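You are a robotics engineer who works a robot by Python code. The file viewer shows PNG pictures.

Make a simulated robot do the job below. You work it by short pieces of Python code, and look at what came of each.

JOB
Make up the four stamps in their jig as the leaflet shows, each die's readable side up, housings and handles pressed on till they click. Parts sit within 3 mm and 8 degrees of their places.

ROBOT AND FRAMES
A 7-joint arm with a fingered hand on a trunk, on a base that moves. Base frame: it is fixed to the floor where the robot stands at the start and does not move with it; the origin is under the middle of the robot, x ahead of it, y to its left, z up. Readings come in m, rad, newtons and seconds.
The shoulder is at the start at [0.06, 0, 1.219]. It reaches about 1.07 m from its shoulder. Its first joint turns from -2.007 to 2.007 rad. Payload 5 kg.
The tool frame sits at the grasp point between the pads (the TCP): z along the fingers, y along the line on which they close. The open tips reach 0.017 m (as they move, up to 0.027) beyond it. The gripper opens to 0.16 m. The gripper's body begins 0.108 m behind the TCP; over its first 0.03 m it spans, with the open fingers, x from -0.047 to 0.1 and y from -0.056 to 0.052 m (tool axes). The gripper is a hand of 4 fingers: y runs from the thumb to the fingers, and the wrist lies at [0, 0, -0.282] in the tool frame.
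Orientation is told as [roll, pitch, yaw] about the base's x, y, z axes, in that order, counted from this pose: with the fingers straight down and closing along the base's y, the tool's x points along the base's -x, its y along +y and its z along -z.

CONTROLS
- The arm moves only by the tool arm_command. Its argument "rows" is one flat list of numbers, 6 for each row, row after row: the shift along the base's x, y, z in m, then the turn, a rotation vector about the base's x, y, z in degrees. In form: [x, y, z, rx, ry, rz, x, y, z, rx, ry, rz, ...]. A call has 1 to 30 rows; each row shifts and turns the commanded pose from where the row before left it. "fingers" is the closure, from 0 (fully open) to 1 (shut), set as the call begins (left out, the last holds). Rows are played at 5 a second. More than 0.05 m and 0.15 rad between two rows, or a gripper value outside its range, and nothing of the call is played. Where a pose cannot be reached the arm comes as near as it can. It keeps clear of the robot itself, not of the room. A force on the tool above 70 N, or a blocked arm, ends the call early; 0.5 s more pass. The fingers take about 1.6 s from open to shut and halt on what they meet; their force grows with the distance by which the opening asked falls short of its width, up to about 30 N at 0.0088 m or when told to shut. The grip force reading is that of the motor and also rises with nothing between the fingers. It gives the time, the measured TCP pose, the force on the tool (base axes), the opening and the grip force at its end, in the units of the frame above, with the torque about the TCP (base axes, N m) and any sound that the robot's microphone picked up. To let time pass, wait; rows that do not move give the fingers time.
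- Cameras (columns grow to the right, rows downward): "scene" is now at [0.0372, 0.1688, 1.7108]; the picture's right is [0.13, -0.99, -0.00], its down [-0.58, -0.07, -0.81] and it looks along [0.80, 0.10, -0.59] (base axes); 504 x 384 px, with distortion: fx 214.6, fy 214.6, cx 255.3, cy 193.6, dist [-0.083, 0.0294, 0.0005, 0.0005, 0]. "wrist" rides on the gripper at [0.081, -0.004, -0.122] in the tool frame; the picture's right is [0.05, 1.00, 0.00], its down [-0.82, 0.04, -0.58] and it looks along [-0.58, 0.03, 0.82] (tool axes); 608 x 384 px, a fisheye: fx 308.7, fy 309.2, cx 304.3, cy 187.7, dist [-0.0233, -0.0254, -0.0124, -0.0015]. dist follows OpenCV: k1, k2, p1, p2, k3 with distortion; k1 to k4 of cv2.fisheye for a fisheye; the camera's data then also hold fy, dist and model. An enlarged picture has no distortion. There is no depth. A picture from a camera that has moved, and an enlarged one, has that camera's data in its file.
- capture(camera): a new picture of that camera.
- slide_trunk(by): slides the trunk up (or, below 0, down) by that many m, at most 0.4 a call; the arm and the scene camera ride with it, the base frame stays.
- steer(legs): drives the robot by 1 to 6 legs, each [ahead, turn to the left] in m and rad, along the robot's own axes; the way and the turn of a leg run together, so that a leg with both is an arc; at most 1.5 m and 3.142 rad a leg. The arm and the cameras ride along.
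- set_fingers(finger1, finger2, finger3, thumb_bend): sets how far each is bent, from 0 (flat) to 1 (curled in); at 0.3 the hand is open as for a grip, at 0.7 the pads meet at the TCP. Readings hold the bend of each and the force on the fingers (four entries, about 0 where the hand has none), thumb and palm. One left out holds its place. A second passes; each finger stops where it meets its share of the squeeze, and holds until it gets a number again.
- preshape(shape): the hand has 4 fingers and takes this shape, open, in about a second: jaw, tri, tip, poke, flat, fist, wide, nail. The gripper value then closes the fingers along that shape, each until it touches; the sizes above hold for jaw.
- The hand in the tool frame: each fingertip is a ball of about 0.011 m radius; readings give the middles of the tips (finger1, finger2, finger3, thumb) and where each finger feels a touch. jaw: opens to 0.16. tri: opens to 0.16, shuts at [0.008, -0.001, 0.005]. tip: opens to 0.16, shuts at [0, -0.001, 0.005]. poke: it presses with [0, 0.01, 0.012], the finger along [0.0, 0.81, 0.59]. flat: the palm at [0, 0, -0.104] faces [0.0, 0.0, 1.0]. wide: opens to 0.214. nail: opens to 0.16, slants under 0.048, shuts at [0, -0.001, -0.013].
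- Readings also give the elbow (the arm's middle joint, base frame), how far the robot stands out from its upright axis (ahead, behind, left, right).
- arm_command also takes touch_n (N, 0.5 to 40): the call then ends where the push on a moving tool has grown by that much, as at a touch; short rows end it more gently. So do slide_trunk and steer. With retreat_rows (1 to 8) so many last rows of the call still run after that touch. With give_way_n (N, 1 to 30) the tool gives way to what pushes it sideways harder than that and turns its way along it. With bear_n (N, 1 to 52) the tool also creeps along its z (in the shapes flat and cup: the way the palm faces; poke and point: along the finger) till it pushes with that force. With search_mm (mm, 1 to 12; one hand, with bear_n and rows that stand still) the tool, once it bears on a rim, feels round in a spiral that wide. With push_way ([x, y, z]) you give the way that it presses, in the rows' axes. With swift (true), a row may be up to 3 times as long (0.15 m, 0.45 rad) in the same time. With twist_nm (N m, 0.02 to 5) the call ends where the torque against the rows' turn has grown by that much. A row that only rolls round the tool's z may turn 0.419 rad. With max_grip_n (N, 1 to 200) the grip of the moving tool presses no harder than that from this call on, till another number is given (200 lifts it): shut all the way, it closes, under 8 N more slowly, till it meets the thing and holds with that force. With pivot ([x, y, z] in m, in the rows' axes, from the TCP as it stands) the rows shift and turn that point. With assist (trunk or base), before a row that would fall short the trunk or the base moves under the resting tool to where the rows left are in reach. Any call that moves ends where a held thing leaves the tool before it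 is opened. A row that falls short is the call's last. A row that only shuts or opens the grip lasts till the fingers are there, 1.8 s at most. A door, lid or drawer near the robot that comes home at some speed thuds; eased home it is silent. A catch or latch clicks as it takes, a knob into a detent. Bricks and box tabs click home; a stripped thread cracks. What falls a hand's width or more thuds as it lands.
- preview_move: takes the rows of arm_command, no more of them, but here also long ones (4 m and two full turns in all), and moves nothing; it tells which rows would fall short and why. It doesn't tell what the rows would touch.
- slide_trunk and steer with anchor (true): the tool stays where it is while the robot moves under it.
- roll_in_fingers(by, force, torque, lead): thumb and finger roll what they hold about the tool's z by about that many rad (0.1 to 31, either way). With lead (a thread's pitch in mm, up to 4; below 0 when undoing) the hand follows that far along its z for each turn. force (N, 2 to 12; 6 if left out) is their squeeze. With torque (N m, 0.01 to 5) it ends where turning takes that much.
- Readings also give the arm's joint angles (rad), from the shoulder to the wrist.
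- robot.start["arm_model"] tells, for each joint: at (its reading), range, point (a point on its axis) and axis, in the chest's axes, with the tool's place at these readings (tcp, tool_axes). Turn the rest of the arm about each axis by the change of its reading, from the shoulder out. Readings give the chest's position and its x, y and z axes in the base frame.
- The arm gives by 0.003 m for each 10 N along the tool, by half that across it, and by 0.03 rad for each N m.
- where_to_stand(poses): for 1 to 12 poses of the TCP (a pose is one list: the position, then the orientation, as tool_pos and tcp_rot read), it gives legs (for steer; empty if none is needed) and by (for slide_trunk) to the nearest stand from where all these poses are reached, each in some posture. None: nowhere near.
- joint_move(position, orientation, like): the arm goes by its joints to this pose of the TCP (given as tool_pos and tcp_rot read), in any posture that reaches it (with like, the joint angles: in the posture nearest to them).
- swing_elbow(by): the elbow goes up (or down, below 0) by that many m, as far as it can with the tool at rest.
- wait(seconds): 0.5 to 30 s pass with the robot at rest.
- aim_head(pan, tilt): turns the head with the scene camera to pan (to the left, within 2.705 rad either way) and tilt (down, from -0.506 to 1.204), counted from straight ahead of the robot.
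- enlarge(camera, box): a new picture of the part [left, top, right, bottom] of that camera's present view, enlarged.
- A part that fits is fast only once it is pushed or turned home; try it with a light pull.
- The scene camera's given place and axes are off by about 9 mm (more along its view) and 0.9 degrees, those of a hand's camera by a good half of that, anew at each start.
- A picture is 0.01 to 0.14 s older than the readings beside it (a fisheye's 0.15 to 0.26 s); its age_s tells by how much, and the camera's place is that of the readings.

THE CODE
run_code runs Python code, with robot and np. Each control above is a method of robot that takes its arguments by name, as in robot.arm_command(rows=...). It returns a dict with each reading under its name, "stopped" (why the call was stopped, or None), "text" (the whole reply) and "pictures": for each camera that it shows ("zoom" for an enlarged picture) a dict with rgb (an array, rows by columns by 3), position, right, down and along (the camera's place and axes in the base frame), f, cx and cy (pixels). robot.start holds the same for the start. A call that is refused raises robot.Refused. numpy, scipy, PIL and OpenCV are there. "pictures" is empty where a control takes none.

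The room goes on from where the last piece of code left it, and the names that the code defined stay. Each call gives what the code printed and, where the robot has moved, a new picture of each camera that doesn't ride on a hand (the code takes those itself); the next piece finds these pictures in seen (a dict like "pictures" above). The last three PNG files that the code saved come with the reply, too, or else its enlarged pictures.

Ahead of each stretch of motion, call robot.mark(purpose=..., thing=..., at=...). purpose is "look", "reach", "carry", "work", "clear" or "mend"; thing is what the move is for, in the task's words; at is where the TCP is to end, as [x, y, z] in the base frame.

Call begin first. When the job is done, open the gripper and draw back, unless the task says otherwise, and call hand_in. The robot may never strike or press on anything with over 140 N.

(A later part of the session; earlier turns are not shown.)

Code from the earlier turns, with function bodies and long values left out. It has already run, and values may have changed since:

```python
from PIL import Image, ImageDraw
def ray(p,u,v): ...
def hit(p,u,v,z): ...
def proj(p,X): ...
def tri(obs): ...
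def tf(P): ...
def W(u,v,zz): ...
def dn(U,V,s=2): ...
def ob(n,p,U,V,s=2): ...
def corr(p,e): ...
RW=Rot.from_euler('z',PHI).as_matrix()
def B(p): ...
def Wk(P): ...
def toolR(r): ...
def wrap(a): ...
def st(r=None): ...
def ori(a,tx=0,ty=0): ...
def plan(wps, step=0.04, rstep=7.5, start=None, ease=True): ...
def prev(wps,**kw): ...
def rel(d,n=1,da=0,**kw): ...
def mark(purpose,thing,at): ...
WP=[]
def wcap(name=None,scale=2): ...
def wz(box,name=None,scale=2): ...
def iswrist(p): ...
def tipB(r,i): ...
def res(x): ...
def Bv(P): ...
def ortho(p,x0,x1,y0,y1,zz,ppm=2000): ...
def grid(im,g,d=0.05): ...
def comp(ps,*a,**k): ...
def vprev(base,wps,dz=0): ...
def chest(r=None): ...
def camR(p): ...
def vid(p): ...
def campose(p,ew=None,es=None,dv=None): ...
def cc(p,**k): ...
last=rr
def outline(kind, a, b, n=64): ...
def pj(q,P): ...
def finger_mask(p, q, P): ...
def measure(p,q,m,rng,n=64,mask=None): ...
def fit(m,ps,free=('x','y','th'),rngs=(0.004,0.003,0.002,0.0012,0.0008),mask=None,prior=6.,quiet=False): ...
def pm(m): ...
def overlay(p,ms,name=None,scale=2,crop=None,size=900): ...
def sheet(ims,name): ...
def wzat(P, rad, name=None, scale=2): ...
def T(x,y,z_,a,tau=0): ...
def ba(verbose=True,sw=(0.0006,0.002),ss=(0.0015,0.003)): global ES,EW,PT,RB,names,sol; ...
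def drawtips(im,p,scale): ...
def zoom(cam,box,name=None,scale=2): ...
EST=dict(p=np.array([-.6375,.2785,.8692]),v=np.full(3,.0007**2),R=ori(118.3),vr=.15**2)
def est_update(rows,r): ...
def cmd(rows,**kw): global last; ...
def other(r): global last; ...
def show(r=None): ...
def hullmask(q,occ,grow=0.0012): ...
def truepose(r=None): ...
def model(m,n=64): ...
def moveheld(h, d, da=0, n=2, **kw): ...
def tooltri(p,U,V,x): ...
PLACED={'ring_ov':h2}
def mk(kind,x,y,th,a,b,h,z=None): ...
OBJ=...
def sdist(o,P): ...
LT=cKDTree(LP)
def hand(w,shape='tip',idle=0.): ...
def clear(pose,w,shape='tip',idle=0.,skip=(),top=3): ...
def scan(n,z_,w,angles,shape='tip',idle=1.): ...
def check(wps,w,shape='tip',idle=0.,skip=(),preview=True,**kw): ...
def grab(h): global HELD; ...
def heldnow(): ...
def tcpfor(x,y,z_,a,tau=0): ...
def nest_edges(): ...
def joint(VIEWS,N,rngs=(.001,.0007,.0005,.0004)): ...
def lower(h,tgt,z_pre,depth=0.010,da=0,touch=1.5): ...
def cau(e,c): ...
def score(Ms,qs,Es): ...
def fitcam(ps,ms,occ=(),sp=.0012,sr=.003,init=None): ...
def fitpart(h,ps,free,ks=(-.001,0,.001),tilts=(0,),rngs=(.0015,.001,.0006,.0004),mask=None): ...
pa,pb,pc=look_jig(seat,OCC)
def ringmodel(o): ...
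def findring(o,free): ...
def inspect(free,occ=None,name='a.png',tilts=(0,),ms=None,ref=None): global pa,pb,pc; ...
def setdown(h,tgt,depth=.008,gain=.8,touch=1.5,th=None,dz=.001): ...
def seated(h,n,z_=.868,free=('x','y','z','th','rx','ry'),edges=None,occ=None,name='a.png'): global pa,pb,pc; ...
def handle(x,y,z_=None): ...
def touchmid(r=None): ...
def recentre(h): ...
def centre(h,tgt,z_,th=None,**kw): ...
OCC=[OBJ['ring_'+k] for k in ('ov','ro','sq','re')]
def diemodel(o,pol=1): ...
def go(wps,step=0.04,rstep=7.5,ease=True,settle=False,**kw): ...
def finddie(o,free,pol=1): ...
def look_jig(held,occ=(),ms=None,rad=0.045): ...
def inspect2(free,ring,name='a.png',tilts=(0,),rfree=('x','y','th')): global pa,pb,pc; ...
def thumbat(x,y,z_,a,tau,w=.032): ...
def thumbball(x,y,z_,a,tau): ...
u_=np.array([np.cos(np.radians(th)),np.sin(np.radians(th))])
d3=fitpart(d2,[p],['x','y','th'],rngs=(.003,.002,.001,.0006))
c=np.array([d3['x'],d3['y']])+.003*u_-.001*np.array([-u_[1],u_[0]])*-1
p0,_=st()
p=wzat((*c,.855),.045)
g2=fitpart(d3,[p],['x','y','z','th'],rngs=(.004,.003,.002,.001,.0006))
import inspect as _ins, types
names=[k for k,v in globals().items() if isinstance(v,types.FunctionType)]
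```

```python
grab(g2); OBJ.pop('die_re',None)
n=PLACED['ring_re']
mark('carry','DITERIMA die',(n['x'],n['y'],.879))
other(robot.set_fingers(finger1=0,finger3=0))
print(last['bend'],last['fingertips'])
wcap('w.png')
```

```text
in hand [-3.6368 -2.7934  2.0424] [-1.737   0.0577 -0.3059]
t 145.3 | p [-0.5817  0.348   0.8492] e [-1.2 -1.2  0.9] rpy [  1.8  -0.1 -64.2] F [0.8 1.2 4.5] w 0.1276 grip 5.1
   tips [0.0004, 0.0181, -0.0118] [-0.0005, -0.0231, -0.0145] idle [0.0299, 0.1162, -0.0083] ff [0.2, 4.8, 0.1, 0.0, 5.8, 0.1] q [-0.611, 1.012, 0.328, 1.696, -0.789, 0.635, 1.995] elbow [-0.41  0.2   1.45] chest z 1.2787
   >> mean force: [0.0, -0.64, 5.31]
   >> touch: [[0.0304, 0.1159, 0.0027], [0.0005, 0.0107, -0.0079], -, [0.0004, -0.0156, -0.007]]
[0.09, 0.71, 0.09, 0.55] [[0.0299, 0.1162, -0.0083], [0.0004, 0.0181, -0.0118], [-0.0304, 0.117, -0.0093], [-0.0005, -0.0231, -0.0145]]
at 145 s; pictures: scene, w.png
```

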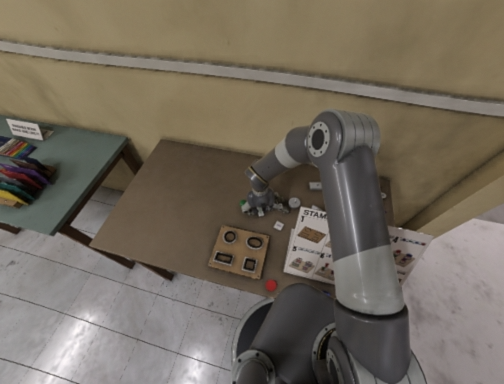

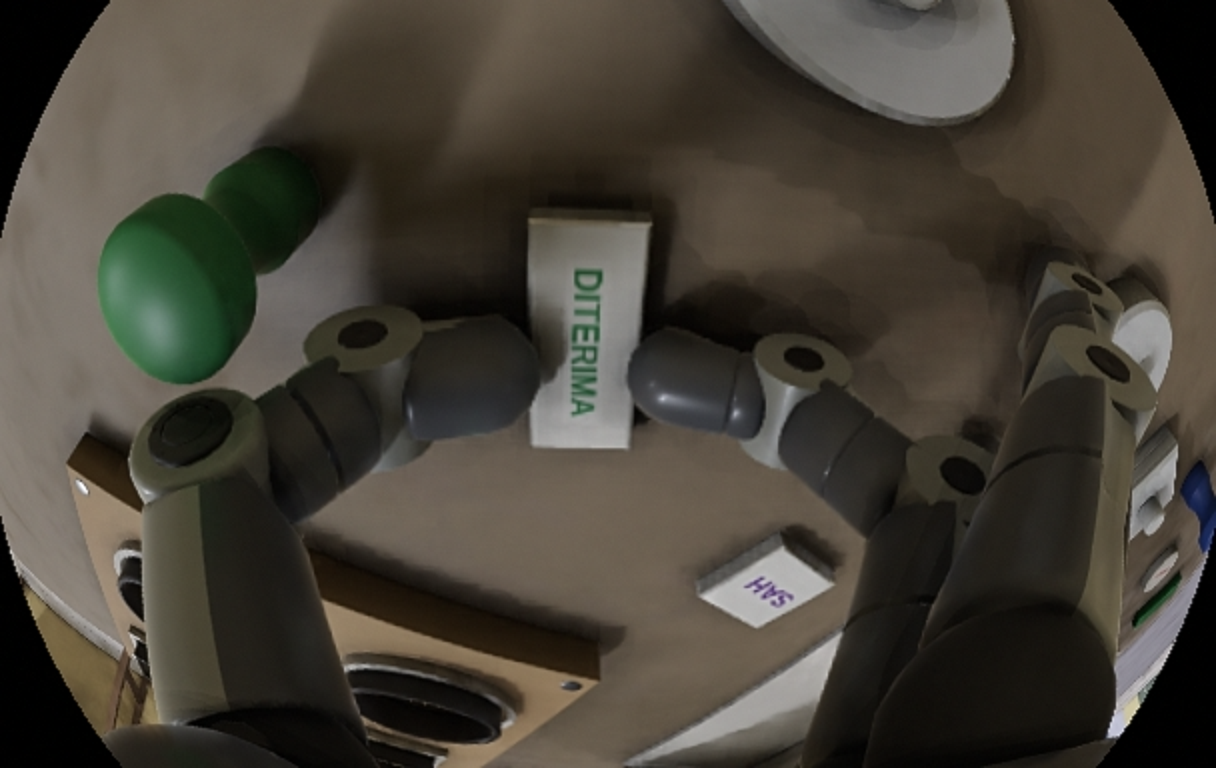

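```python
cmd([[0,0,.003,0,0,0],[0,0,.006,0,0,0],[0,0,.008,0,0,0],[0,0,.006,0,0,0]])
print(last['bend'],last['fingertips'])
p=wcap('w.png')
h=heldnow(); pc=wzat((h['x'],h['y'],h['z']+.003),.05,'a.png')
p0=truepose()[0]
wps=[T(p0[0]+.003,p0[1]-.02,.895,-62,1.6),T(-.60,.26,.905,-45,1.6),T(-.66,.13,.902,-8,1.6),tcpfor(n['x'],n['y'],.893,-.7,1.6)]
check(wps,.02,'nail',0.,step=.03,rstep=6)
```

```text
t 146.6 | p [-0.5815  0.3477  0.8712] e [ 0.9 -1.2 -3.7] rpy [  1.8  -0.1 -64.2] F [-0.2 -0.   0.3] w 0.1279 grip 2.4
   tips [0.0004, 0.0181, -0.0118] [-0.0002, -0.0243, -0.0137] idle [0.0299, 0.1162, -0.0083] ff [0.0, 2.5, 0.1, 0.1, 2.5, 0.0] q [-0.599, 0.965, 0.342, 1.723, -0.773, 0.66, 1.972] elbow [-0.4   0.2   1.47] chest z 1.2787
   >> touch: [-, [-0.0001, 0.01, -0.0077], -, [-0.0004, -0.0138, -0.0075]]
[0.09, 0.72, 0.07, 0.55] [[0.0299, 0.1162, -0.0083], [0.0004, 0.0181, -0.0118], [-0.0308, 0.1193, -0.0105], [-0.0002, -0.0243, -0.0137]]
14 rows; [('han_re', (7.3, 'thumb', [-0.581, 0.348, 0.871, -64.211])), ('ring_re', (10.7, 'thumb', [-0.672, 0.1, 0.891, -0.7])), ('hou_ro', (17.4, 'idle', [-0.581, 0.348, 0.871, -64.211])), ('nest_re', (18.2, 'finger', [-0.672, 0.1, 0.891, -0.7]))]
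every row is in reach
at 147 s; pictures: scene, w.png, a.png
```

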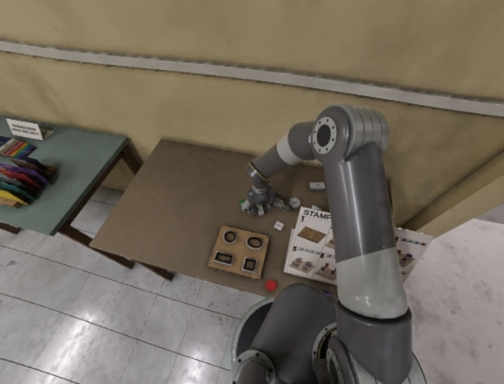

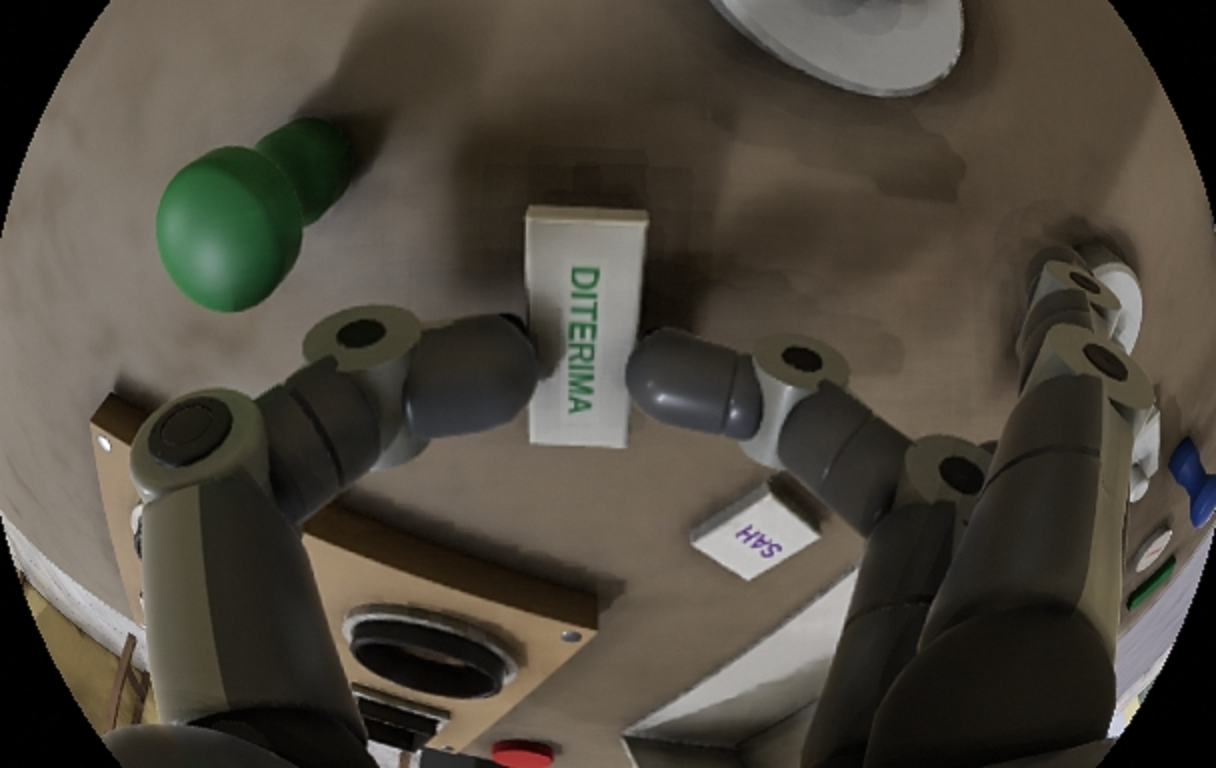

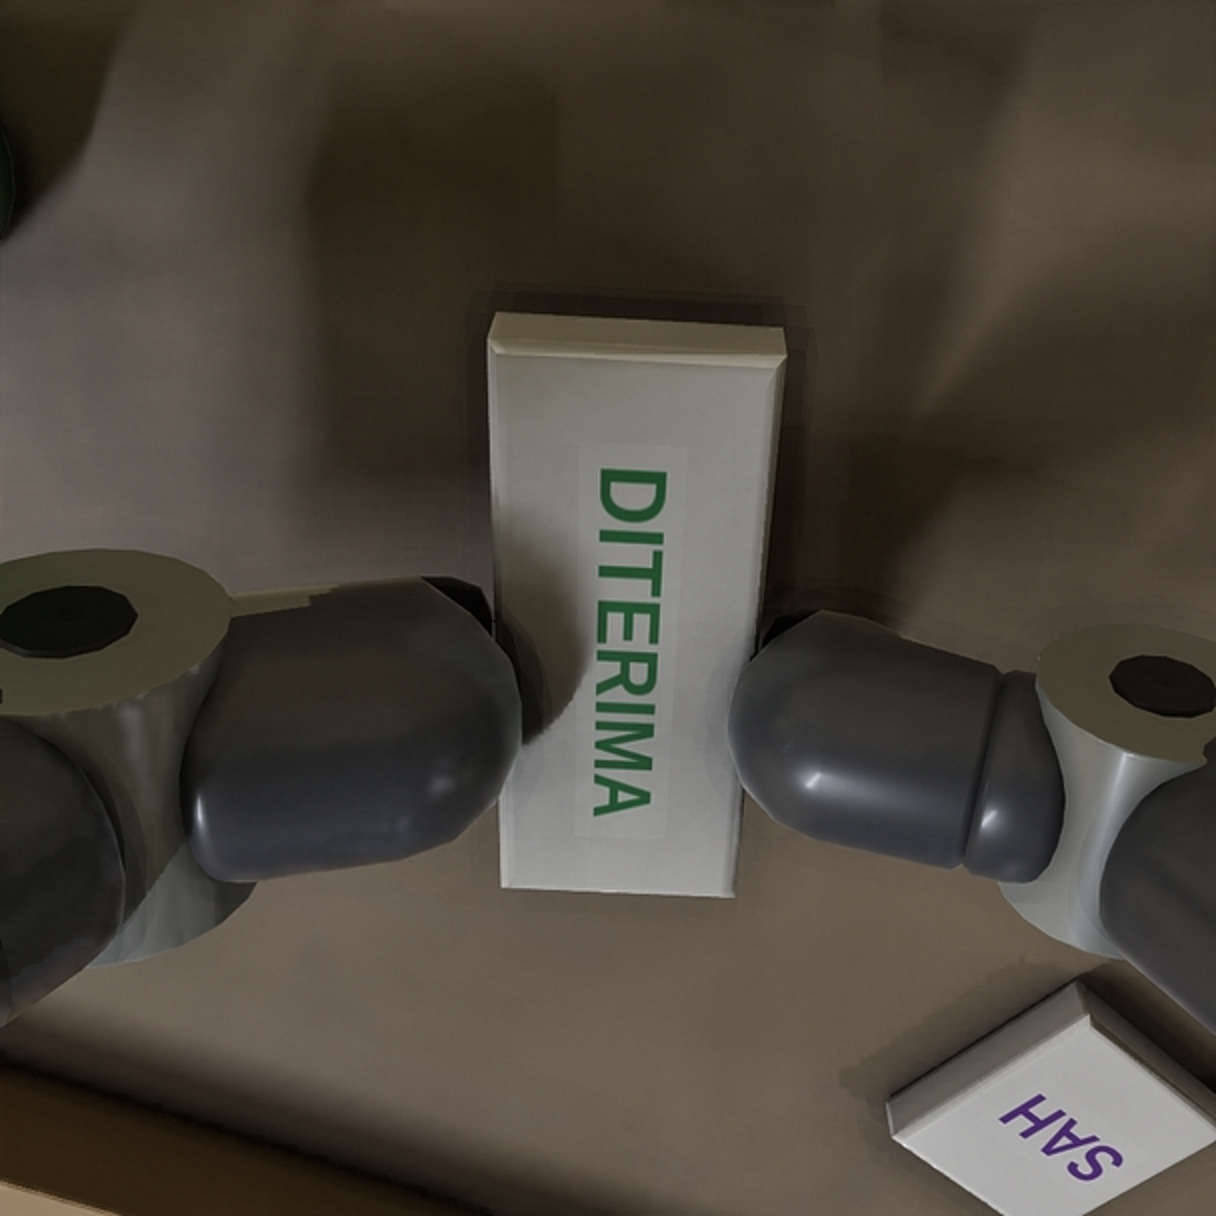

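```python
go(wps,step=.03,rstep=6,settle=True)
print(last['bend'],last['fingertips'])
rg=dict(PLACED['ring_re'],z=.868,rx=0.,ry=0.,hs=.0125)
wcap('w.png')
if last['finger forces'][1]>.5:
    h,r_=inspect2(['x','y','z','th','ry'],rg)
```

```text
t 149.8 | p [-0.6726  0.1004  0.8903] e [-1.3  0.9 -1.7] rpy [ 1.6  0.  -0.8] F [ 0.3 -0.3 -0.3] w 0.1279 grip 3.1
   tips [0.0004, 0.0181, -0.0118] [-0.0002, -0.0243, -0.0137] idle [0.0299, 0.1162, -0.0083] ff [0.0, 2.5, 0.0, 0.1, 2.4, 0.0] q [-0.935, 0.81, 0.459, 2.121, -1.093, 0.492, 1.768] elbow [-0.49  0.11  1.52] chest z 1.2795
   >> mean force: [0.13, 0.12, -0.36]
   >> touch: [-, [-0.0004, 0.0106, -0.0078], -, [-0.0009, -0.0144, -0.0069]]
[0.09, 0.72, 0.07, 0.55] [[0.0299, 0.1162, -0.0083], [0.0004, 0.0181, -0.0118], [-0.0308, 0.1193, -0.0105], [-0.0002, -0.0243, -0.0137]]
cam dv mm [ 0.22  0.57 -1.38] mrad [-0.7 -0.3 -4.1] scores [174, 174, 189]
{'x': -676.13, 'y': 97.78, 'z': 890.3, 'th': -1.3, 'rx': -0.2, 'ry': 0.05} scores [39, 39, 39]
{'x': -675.71, 'y': 97.55, 'z': 868.0, 'th': -0.75, 'rx': 0.0, 'ry': 0.0} scores [40]
at 150 s; pictures: scene, w.png, a.png
```

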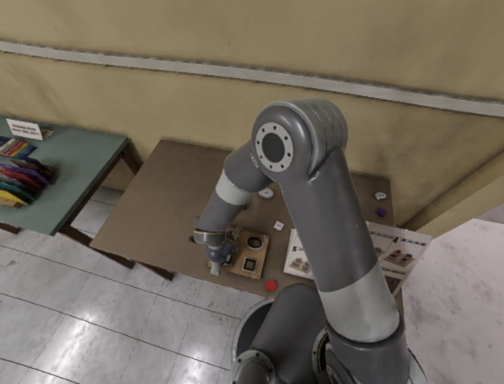

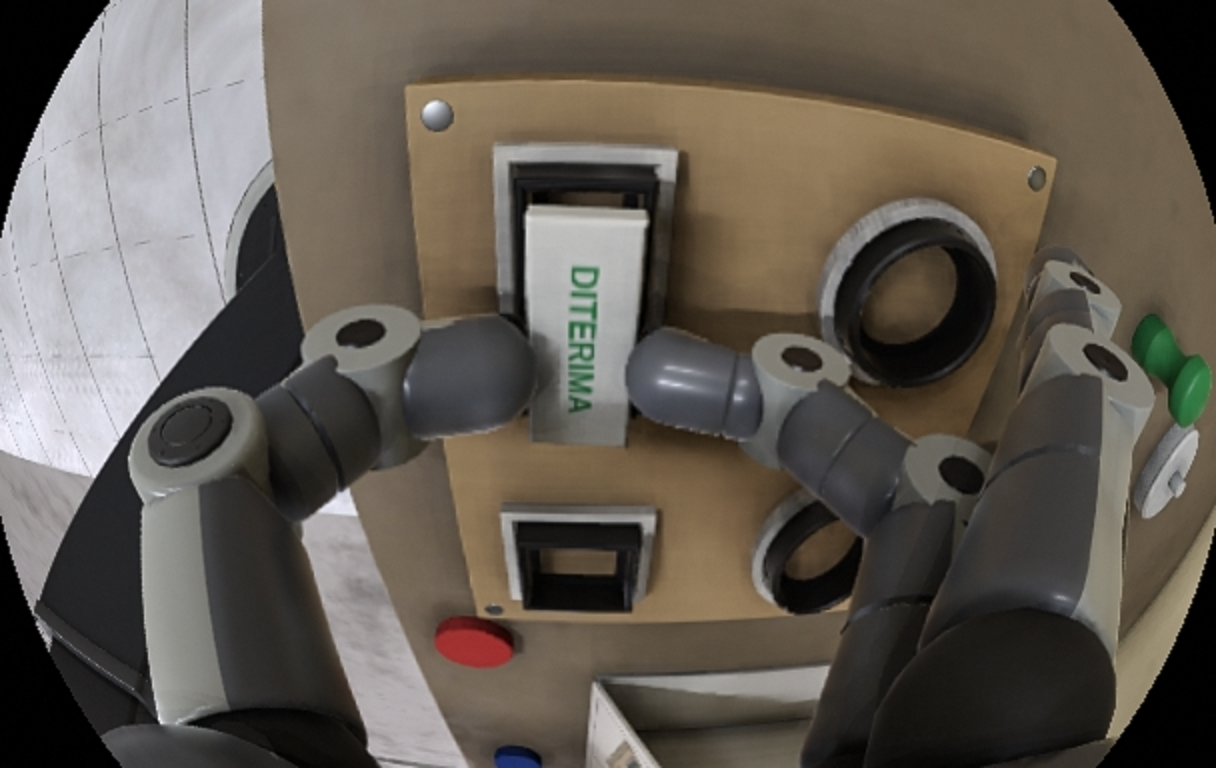

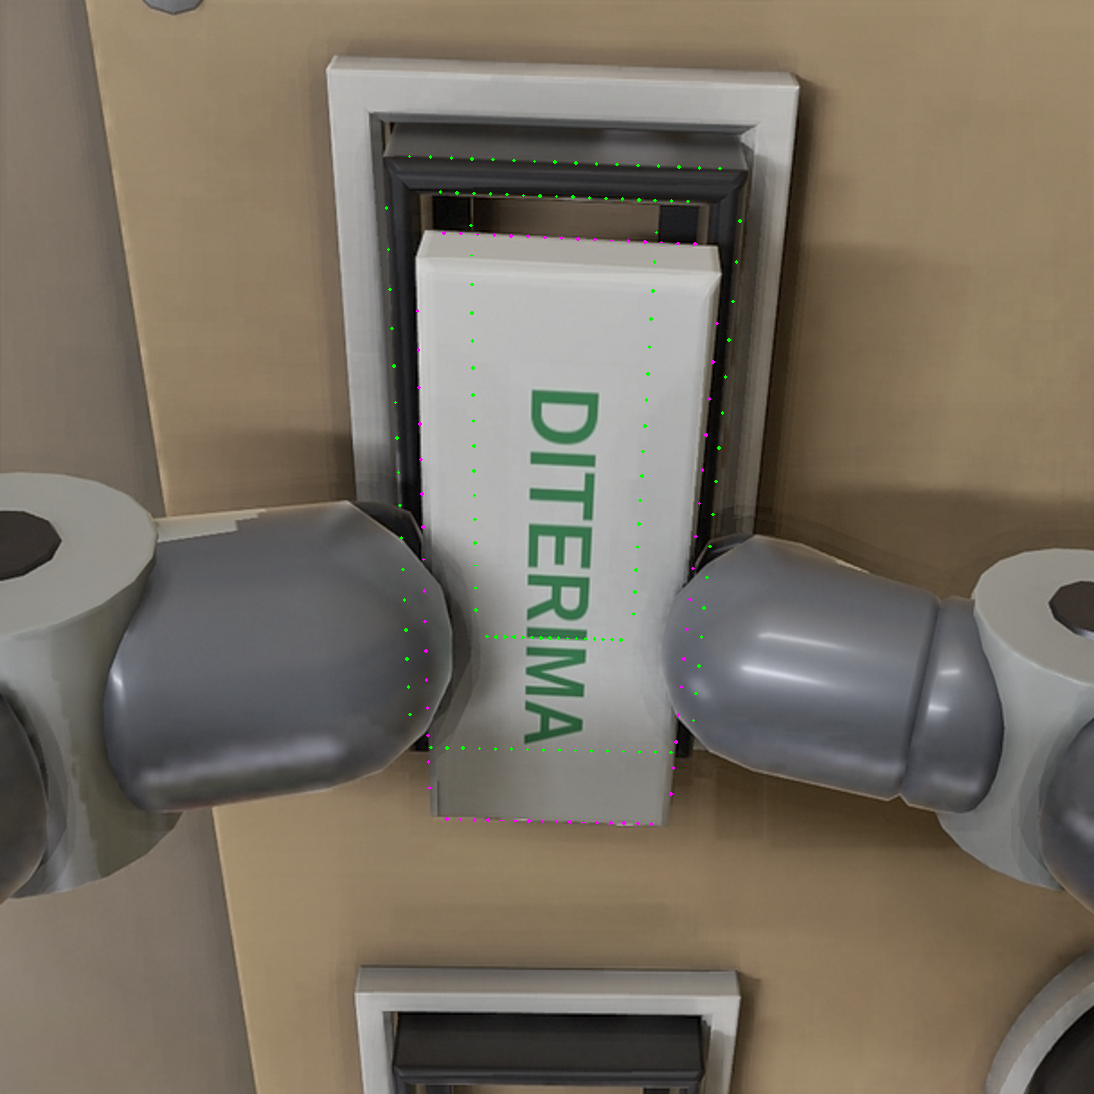

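```python
centre(h,(r_['x'],r_['y']),.8828,th=r_['th'])
h,r_=inspect2(['x','y','z','th','ry'],r_)
```

```text
in hand [-3.7118 -3.1853  1.4525] [-1.7369  0.0549 -0.3198]
t 150.8 | p [-0.6722  0.1     0.8825] e [ 0.1 -0.5 -0.9] rpy [ 1.5  0.  -0.2] F [ 0.  -0.4  0.5] w 0.1279 grip 2.3
   tips [0.0004, 0.0181, -0.0118] [-0.0002, -0.0243, -0.0137] idle [0.0299, 0.1162, -0.0083] ff [0.0, 2.6, 0.0, 0.0, 2.4, 0.0] q [-0.949, 0.824, 0.443, 2.117, -1.107, 0.475, 1.784] elbow [-0.49  0.11  1.52] chest z 1.2795
   >> touch: [-, [0.0002, 0.0101, -0.0077], -, [0.0, -0.0136, -0.0072]]
cam dv mm [-0.74 -0.28 -0.67] mrad [-0.3 -0.8 -1.8] scores [164, 164, 170]
{'x': -677.96, 'y': 96.78, 'z': 885.71, 'th': -1.0, 'rx': -0.24, 'ry': 2.33} scores [41, 41, 41]
{'x': -675.7, 'y': 97.52, 'z': 868.0, 'th': -0.77, 'rx': 0.0, 'ry': 0.0} scores [26]
at 151 s; pictures: scene, a.png
```

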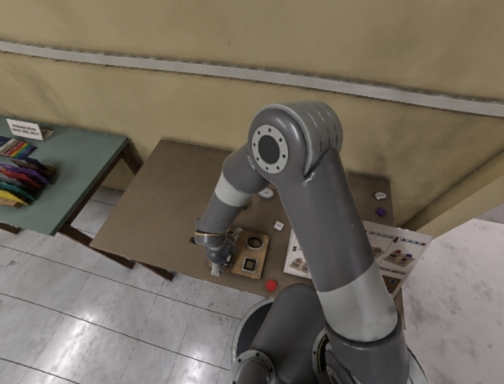

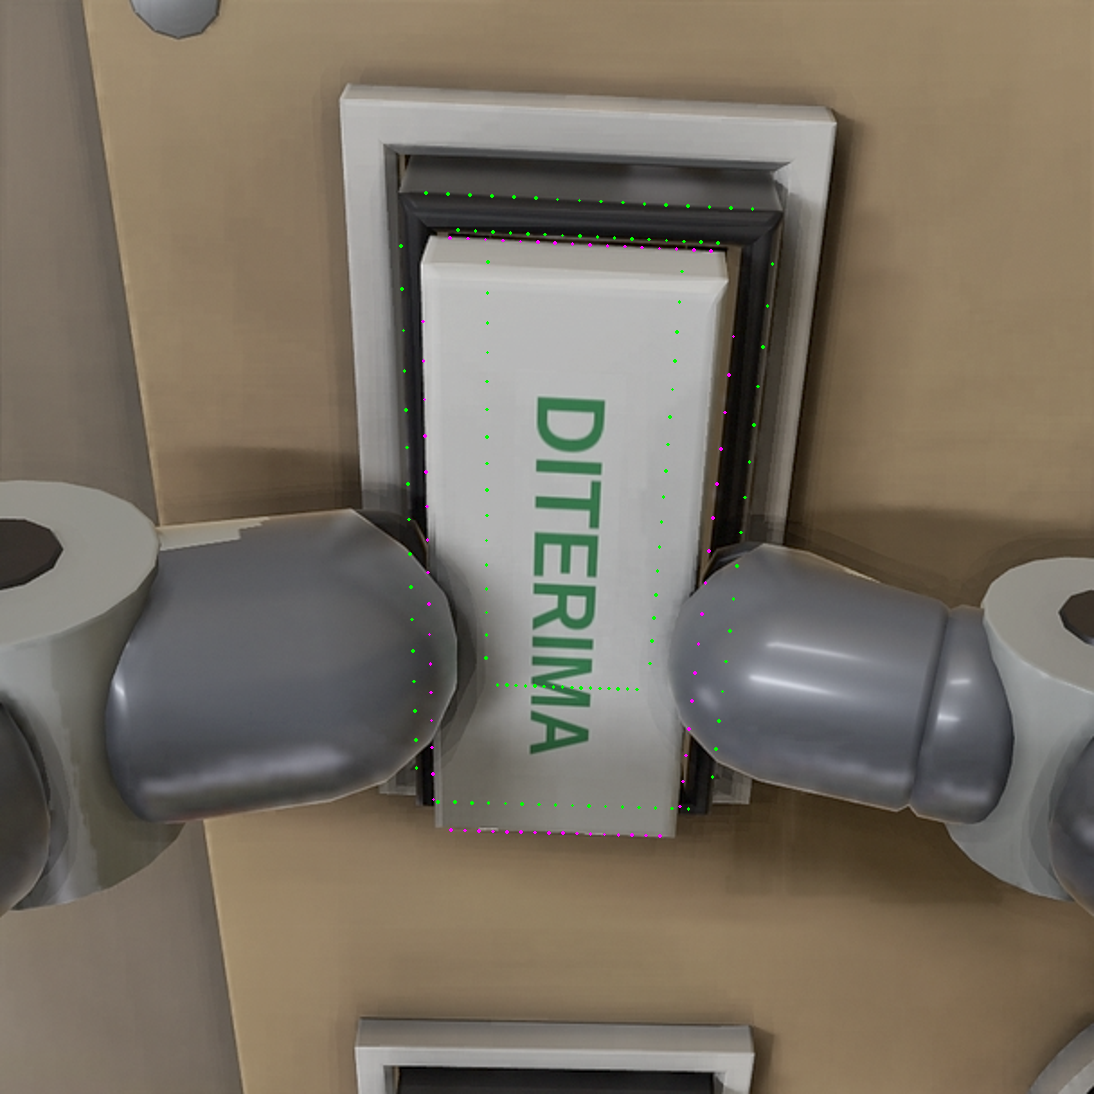

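```python
hn=heldnow(); print({k:round(hn[k]*1e3,2) for k in 'xyz'},hn['th'],hn['rx'],hn['ry'])
h=fitpart(hn,[pc],['x','y','th'],ks=(0,),rngs=(.0006,.0004))
overlay(pc,[h,r_],'b.png',scale=1.8)
pz=wzat((h['x']-.027,h['y'],.882),.02); overlay(pz,[h,r_],'a.png',scale=1.8)
```

```text
{'x': np.float64(-676.63), 'y': np.float64(96.53), 'z': np.float64(883.24)} -0.6478718687210062 -0.24159256850508515 0.021963018892762316
{'x': -676.65, 'y': 96.53, 'z': 883.24, 'th': -0.7, 'rx': -0.24, 'ry': 0.02} scores [34]
at 151 s; pictures: b.png, a.png
```

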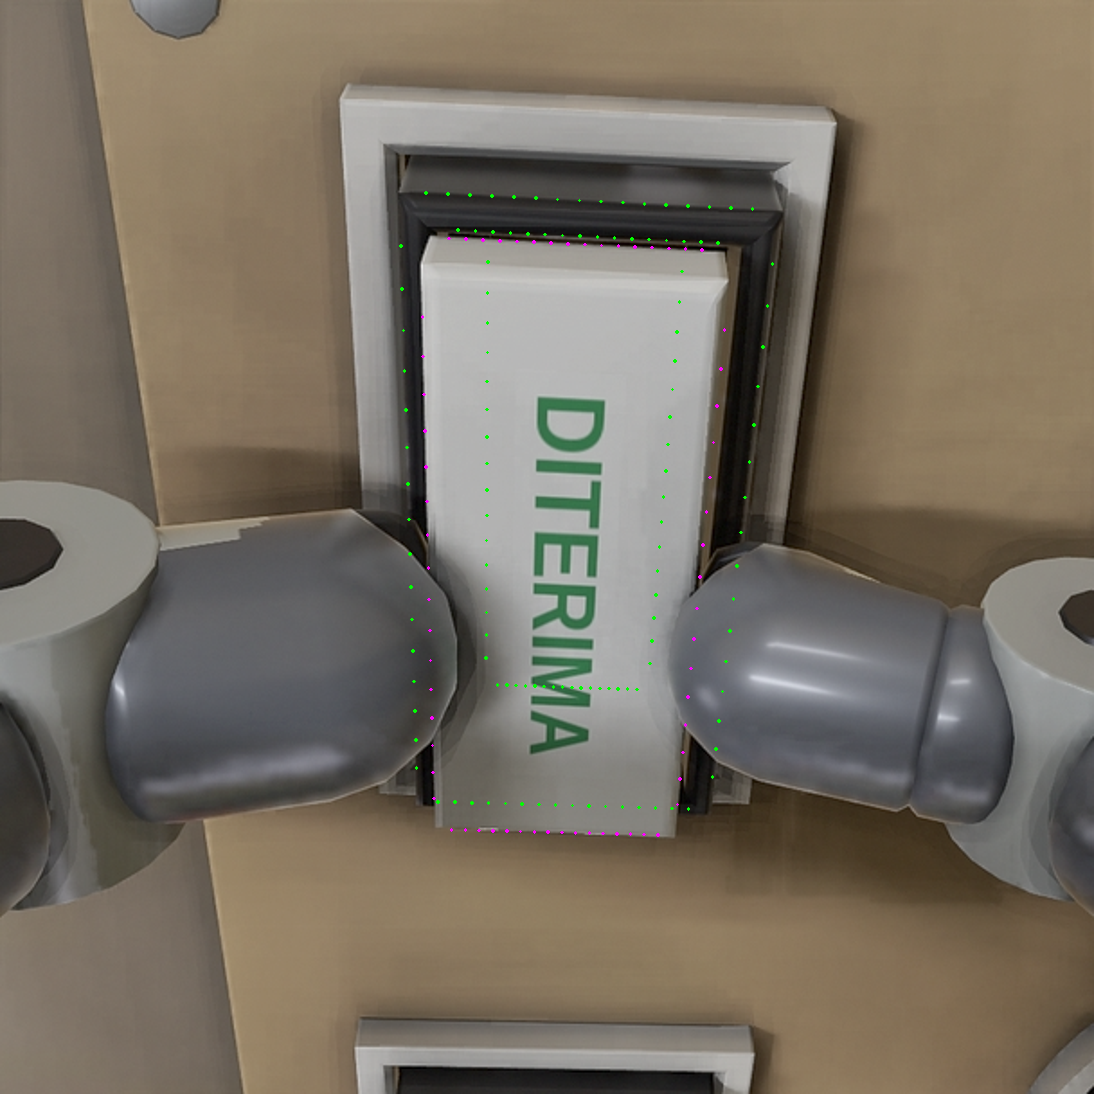

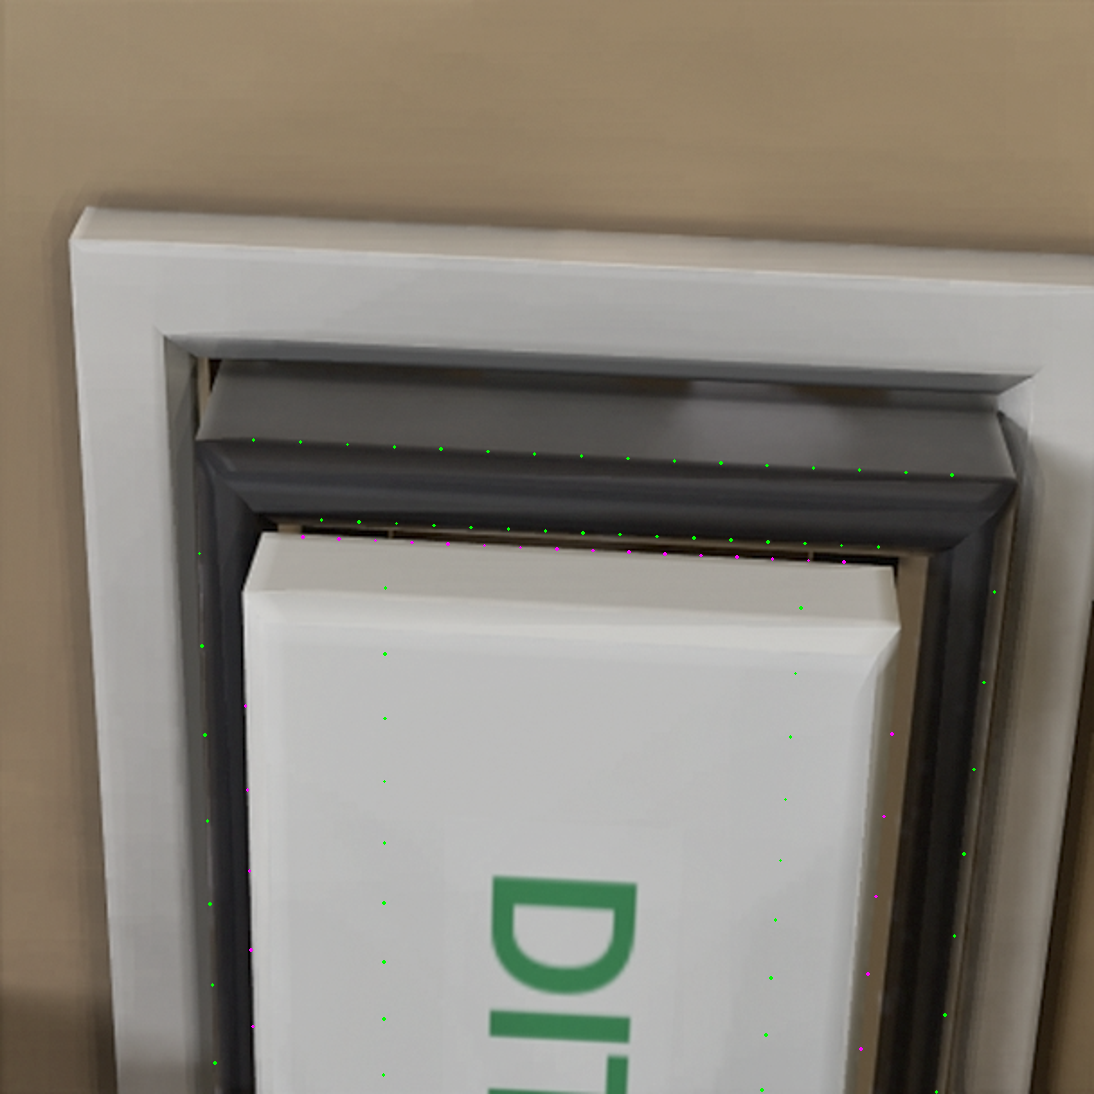

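```python
setdown(h,(r_['x'],r_['y']),depth=.007,gain=1.0,touch=1.2,th=r_['th'],dz=.0008)
def inspect3(ring,name='a.png',free=('x','y','th'),rfree=('x','y','th'),tilts=(0,),rngs=(.0006,.0004)):
    global pa,pb,pc
    pa,pb,pc=look_jig(heldnow(),OCC); hn=heldnow(); print('held',{k:round(float(hn[k])*1e3,2) for k in 'xyz'},round(hn['th'],2))
    h=fitpart(hn,[pc],list(free),ks=(0,),tilts=tilts,rngs=rngs)
    r_=fitpart(ring,[pc],list(rfree),mask=hullmask(cc(pc),[h],.0008),ks=(0,),rngs=(.001,.0007,.0004)) if rfree else ring
    overlay(pc,[h,r_],name,scale=1.8); return h,r_
h,r2=inspect3(r_)
```

```text
in hand [-3.7253 -3.1852  1.4525] [-1.737   0.0532 -0.3756]
t 152.1 | p [-0.6719  0.1009  0.8814] e [-1.3 -0.3  6.6] rpy [ 1.4  0.  -0.3] F [0.2 0.6 1. ] w 0.1279 grip 2.8
   tips [0.0004, 0.0181, -0.0118] [-0.0002, -0.0243, -0.0137] idle [0.0299, 0.1162, -0.0083] ff [0.1, 2.6, 0.0, 0.0, 3.4, 0.1] q [-0.951, 0.827, 0.44, 2.117, -1.108, 0.471, 1.785] elbow [-0.49  0.11  1.51] chest z 1.2795
   >> touch: [-, [0.0004, 0.0103, -0.0065], -, [-0.0004, -0.0152, -0.0056]]
   >> stopped in row 4: the force on the tool changed by as much as was asked; the commanded pose now lies on the row's line, as far along as the tool got
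cam dv mm [ 0.32  0.18 -1.52] mrad [-0.2 -0.4 -1.3] scores [149, 149, 163]
held {'x': -675.38, 'y': 97.85, 'z': 881.22} -0.77
{'x': -675.31, 'y': 97.91, 'z': 881.22, 'th': -0.71, 'rx': -0.31, 'ry': 0.04} scores [44]
{'x': -675.76, 'y': 97.34, 'z': 868.0, 'th': -0.85, 'rx': 0.0, 'ry': 0.0} scores [38]
at 152 s; pictures: scene, a.png
```

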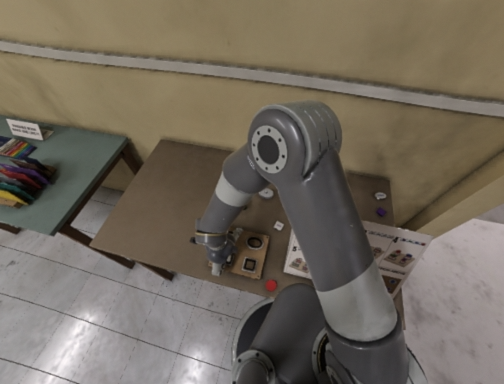

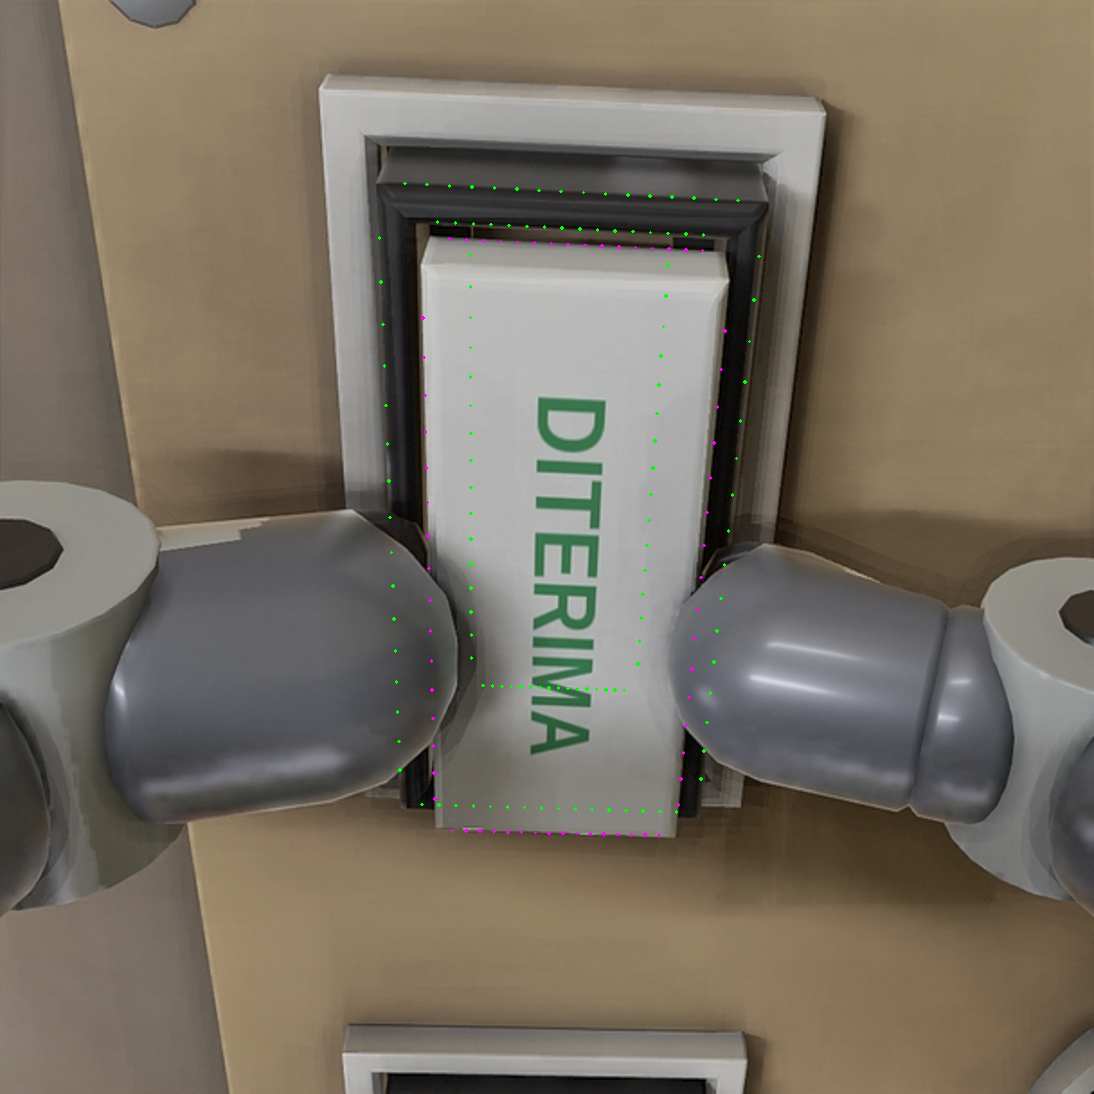

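```python
mark('clear','DITERIMA die',(h['x'],h['y'],.90))
cmd([np.r_[RW@np.array([-.0003,-.0005,.0005]),0,0,0]]+[[0]*6]*3,fingers=.775)
print(last['bend'],last['fingertips'])
pc=wzat((h['x'],h['y'],.878),.045,'a.png',1.8)
```

```text
t 154.1 | p [-0.6724  0.1003  0.8817] e [-0.3 -0.1 -0.3] rpy [ 1.4  0.  -0.3] F [-1.1  0.7  0. ] w 0.0355 grip 0.0
   tips [-0.0002, 0.0275, -0.0125] [-0.0009, -0.031, -0.0142] idle [0.0294, 0.1237, -0.0151] ff [0.0, 0.1, 0.1, 0.1, 0.0, 0.0] q [-0.953, 0.827, 0.438, 2.117, -1.108, 0.469, 1.785] elbow [-0.49  0.11  1.52] chest z 1.2795
   >> mean force: [-0.16, 0.05, -0.51]
[0.02, 0.66, 0.01, 0.5] [[0.0294, 0.1237, -0.0151], [-0.0002, 0.0275, -0.0125], [-0.0298, 0.1253, -0.0148], [-0.0009, -0.031, -0.0142]]
at 154 s; pictures: scene, a.png
```

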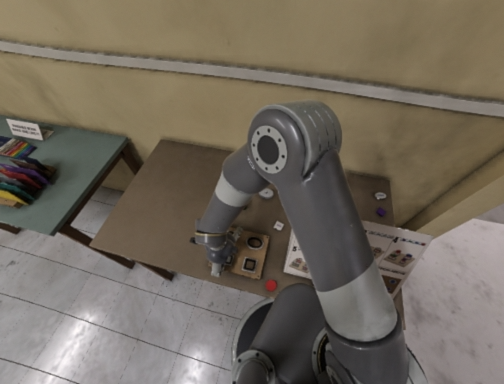

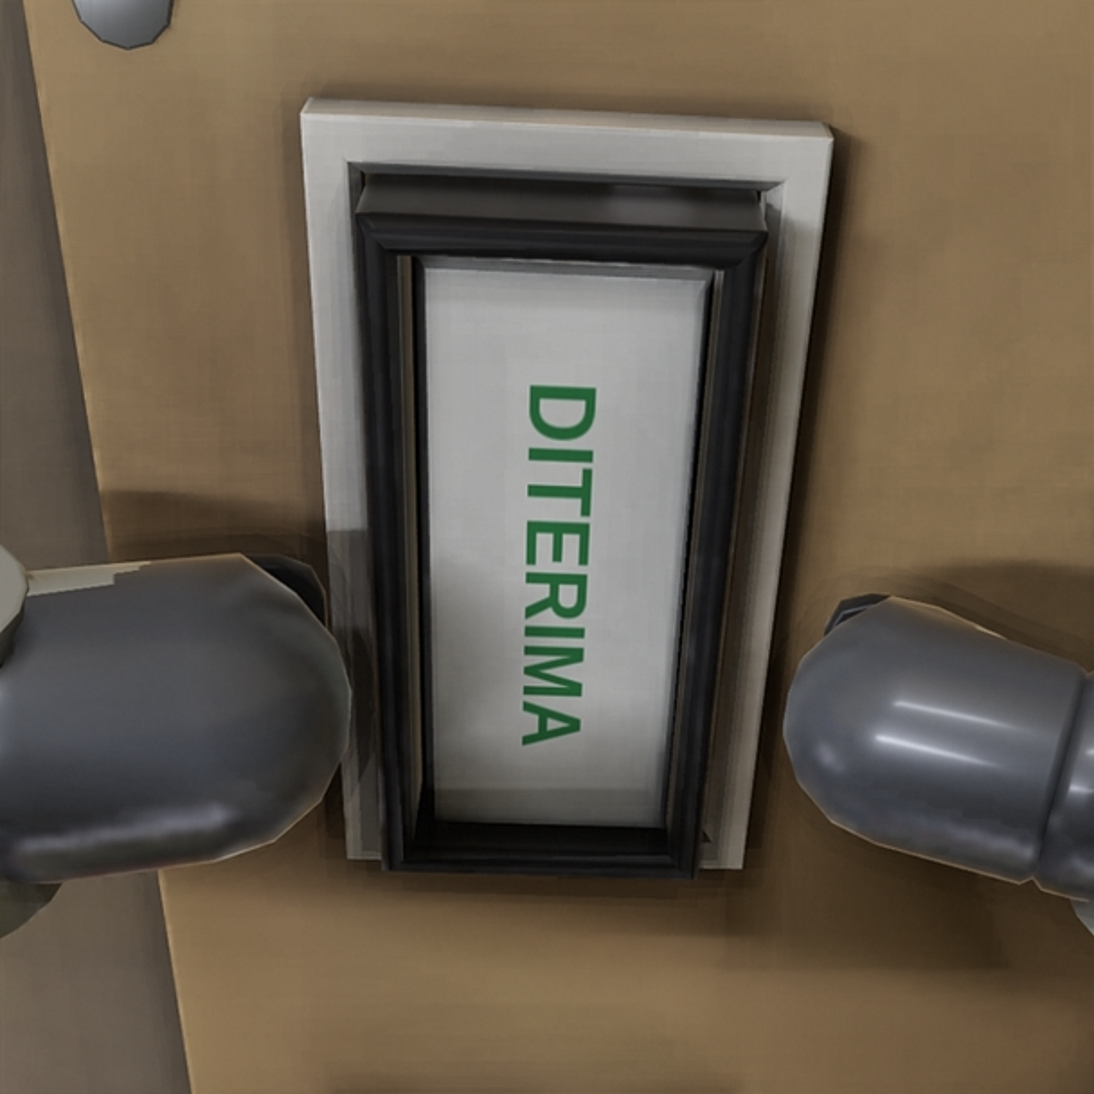

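```python
E_top=[((.0004,'h',1),'all',1)]
s=dict(h,x=r2['x'],y=r2['y'],z=.870,rx=0.,ry=0.,edges=[((0,.0062,1),'back',1)])
pa,pb,pc=look_jig(s,OCC); g=fitpart(s,[pc],['x','y','z','th'],rngs=(.001,.0007,.0004)); overlay(pc,[g],'a.png',scale=1.8)
PLACED['die_re']=g
scan('die_sq',.8485,.044,[-106.5,-16.5,73.5,163.5],'nail',1.)
n=PLACED['ring_sq']
for a in (0,90,180,-90): print(a,clear((n['x'],n['y'],.880,a),.044,'nail',0,skip=('ring_sq',)),clear((n['x'],n['y'],.880,a),.034,'nail',1,skip=('ring_sq',)))
```

```text
cam dv mm [ 0.7   0.24 -1.59] mrad [-0.2 -0.4 -1.1] scores [172, 173, 189]
{'x': -670.12, 'y': 97.71, 'z': 864.65, 'th': -0.48, 'rx': 0.0, 'ry': 0.0} scores [42, 41, 42]
die_sq -106 [(-1.3, 'leaf', 'idle'), (59.0, 'jig', 'thumb')] | shut [(-10.9, 'leaf', 'idle')]
die_sq -16 [(-16.5, 'hou_ro', 'idle'), (1.8, 'jig', 'thumb')] | shut [(1.6, 'hou_ro', 'idle')]
die_sq 74 [(2.8, 'leaf', 'thumb'), (35.0, 'han_re', 'idle')] | shut [(3.8, 'leaf', 'thumb')]
die_sq 164 [(-22.5, 'ring_ov', 'idle'), (-21.5, 'nest_ov', 'idle')] | shut [(-34.0, 'jig', 'idle')]
0 [(8.0, 'nest_sq', 'finger'), (10.5, 'ring_ov', 'idle'), (11.5, 'jig', 'finger')] [(-14.4, 'ring_ov', 'idle'), (-7.5, 'nest_ov', 'idle'), (-2.5, 'jig', 'idle')]
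90 [(7.5, 'ring_re', 'idle'), (7.6, 'nest_sq', 'finger'), (11.5, 'jig', 'finger')] [(-2.5, 'jig', 'idle'), (-2.1, 'nest_re', 'idle'), (2.2, 'ring_re', 'idle')]
180 [(7.3, 'nest_sq', 'finger'), (10.5, 'ring_ov', 'thumb'), (11.5, 'jig', 'finger')] [(6.5, 'nest_sq', 'finger'), (11.5, 'jig', 'finger'), (13.2, 'ring_ov', 'thumb')]
-90 [(-2.8, 'leaf', 'idle'), (7.6, 'nest_sq', 'finger'), (11.5, 'jig', 'finger')] [(6.6, 'nest_sq', 'finger'), (8.0, 'pad_ro', 'idle'), (11.5, 'jig', 'finger')]
at 154 s; pictures: a.png
```

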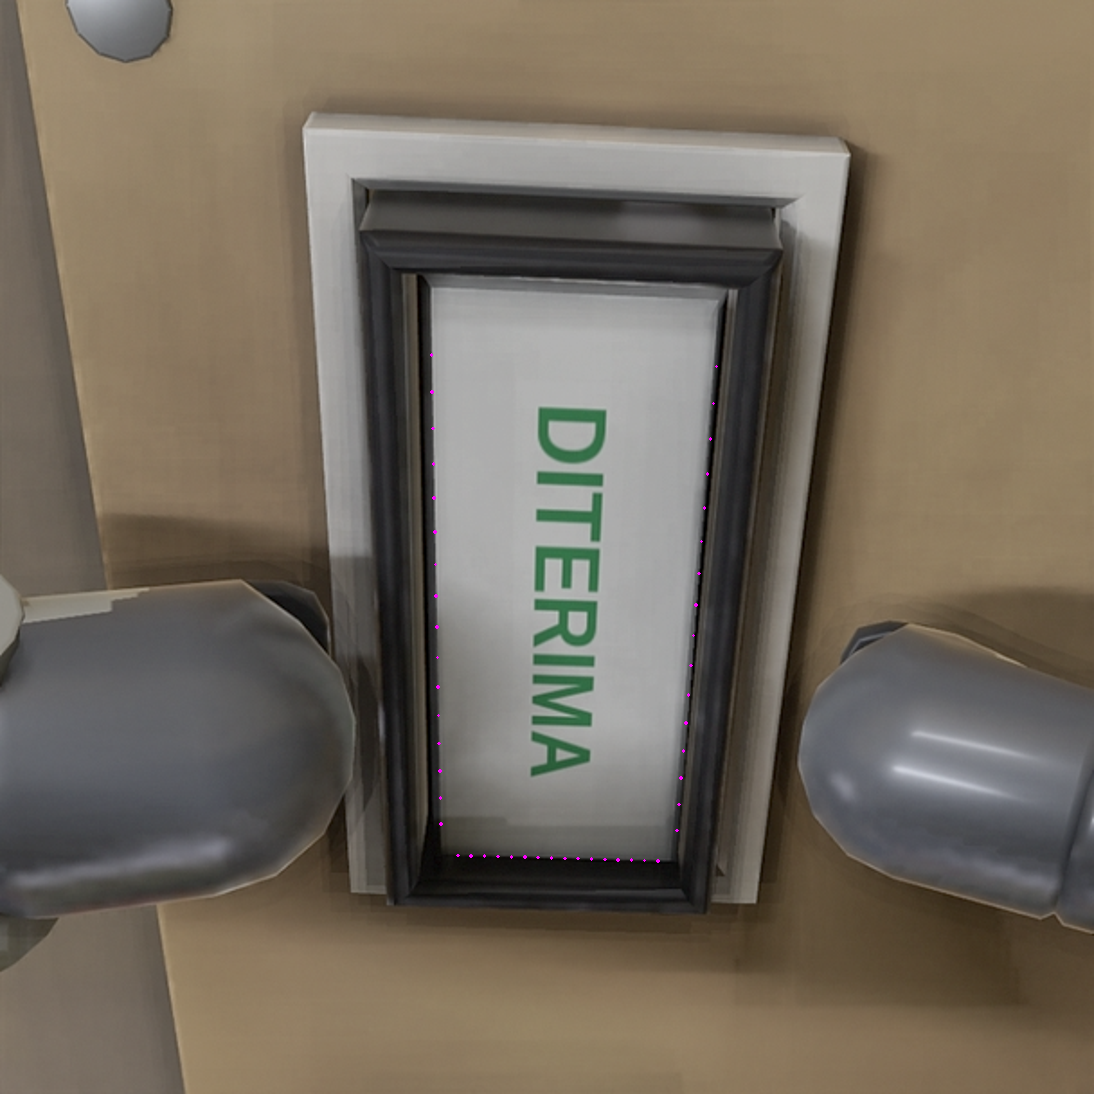

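```python
s=dict(g,x=r2['x'],z=.871)
g=fitpart(s,[pc],['y','z','th','b'],ks=(0,),rngs=(.001,.0007,.0004)); PLACED['die_re']=g
D=LT.data; print(D.min(0),D.max(0),len(D))
sel=D[np.abs(D[:,0]-D[:,0].min())<.004]; print(np.round(sel[::max(1,len(sel)//40)],3))
zoom('scene',[235,185,335,285],'a.png',2)
Image.fromarray(WP[-2]['rgb']).crop((250,230,500,384)).resize((1250,770),Image.BICUBIC).save('b.png')
wz([380,230,560,384],'c.png',1.5)
```

```text
{'x': -675.76, 'y': 97.72, 'z': 871.59, 'th': -0.46, 'rx': 0.0, 'ry': 0.0, 'b': 22.81} scores [42]
[-0.435  0.098  0.853] [-0.0096  0.295   1.115 ] 8100
[[-0.435  0.104  0.855]
 [-0.435  0.107  0.861]
 [-0.435  0.111  0.867]
 [-0.435  0.114  0.873]
 [-0.435  0.118  0.879]
 [-0.435  0.121  0.885]
 [-0.434  0.125  0.89 ]
 [-0.434  0.128  0.896]
 [-0.434  0.131  0.902]
 [-0.434  0.135  0.908]
 [-0.434  0.138  0.914]
 [-0.434  0.142  0.92 ]
 [-0.434  0.145  0.926]
 [-0.434  0.149  0.932]
 [-0.434  0.152  0.938]
 [-0.434  0.156  0.944]
 [-0.434  0.159  0.95 ]
 [-0.434  0.162  0.955]
 [-0.433  0.166  0.961]
 [-0.433  0.169  0.967]
 [-0.433  0.173  0.973]
 [-0.433  0.176  0.979]
 [-0.433  0.18   0.985]
 [-0.433  0.183  0.991]
 [-0.433  0.186  0.997]
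 [-0.433  0.19   1.003]
 [-0.433  0.193  1.009]
 [-0.433  0.197  1.015]
 [-0.433  0.2    1.02 ]
 [-0.433  0.204  1.026]
 [-0.432  0.207  1.032]
 [-0.432  0.21   1.038]
 [-0.432  0.214  1.044]
 [-0.432  0.217  1.05 ]
 [-0.432  0.221  1.056]
 [-0.432  0.224  1.062]
 [-0.432  0.228  1.068]
 [-0.432  0.231  1.074]
 [-0.432  0.234  1.08 ]
 [-0.432  0.238  1.085]
 [-0.432  0.241  1.091]
 [-0.432  0.245  1.097]
 [-0.431  0.248  1.103]
 [-0.431  0.252  1.109]
 [-0.431  0.255  1.115]]
at 154 s; pictures: a.png, b.png, c.png
```

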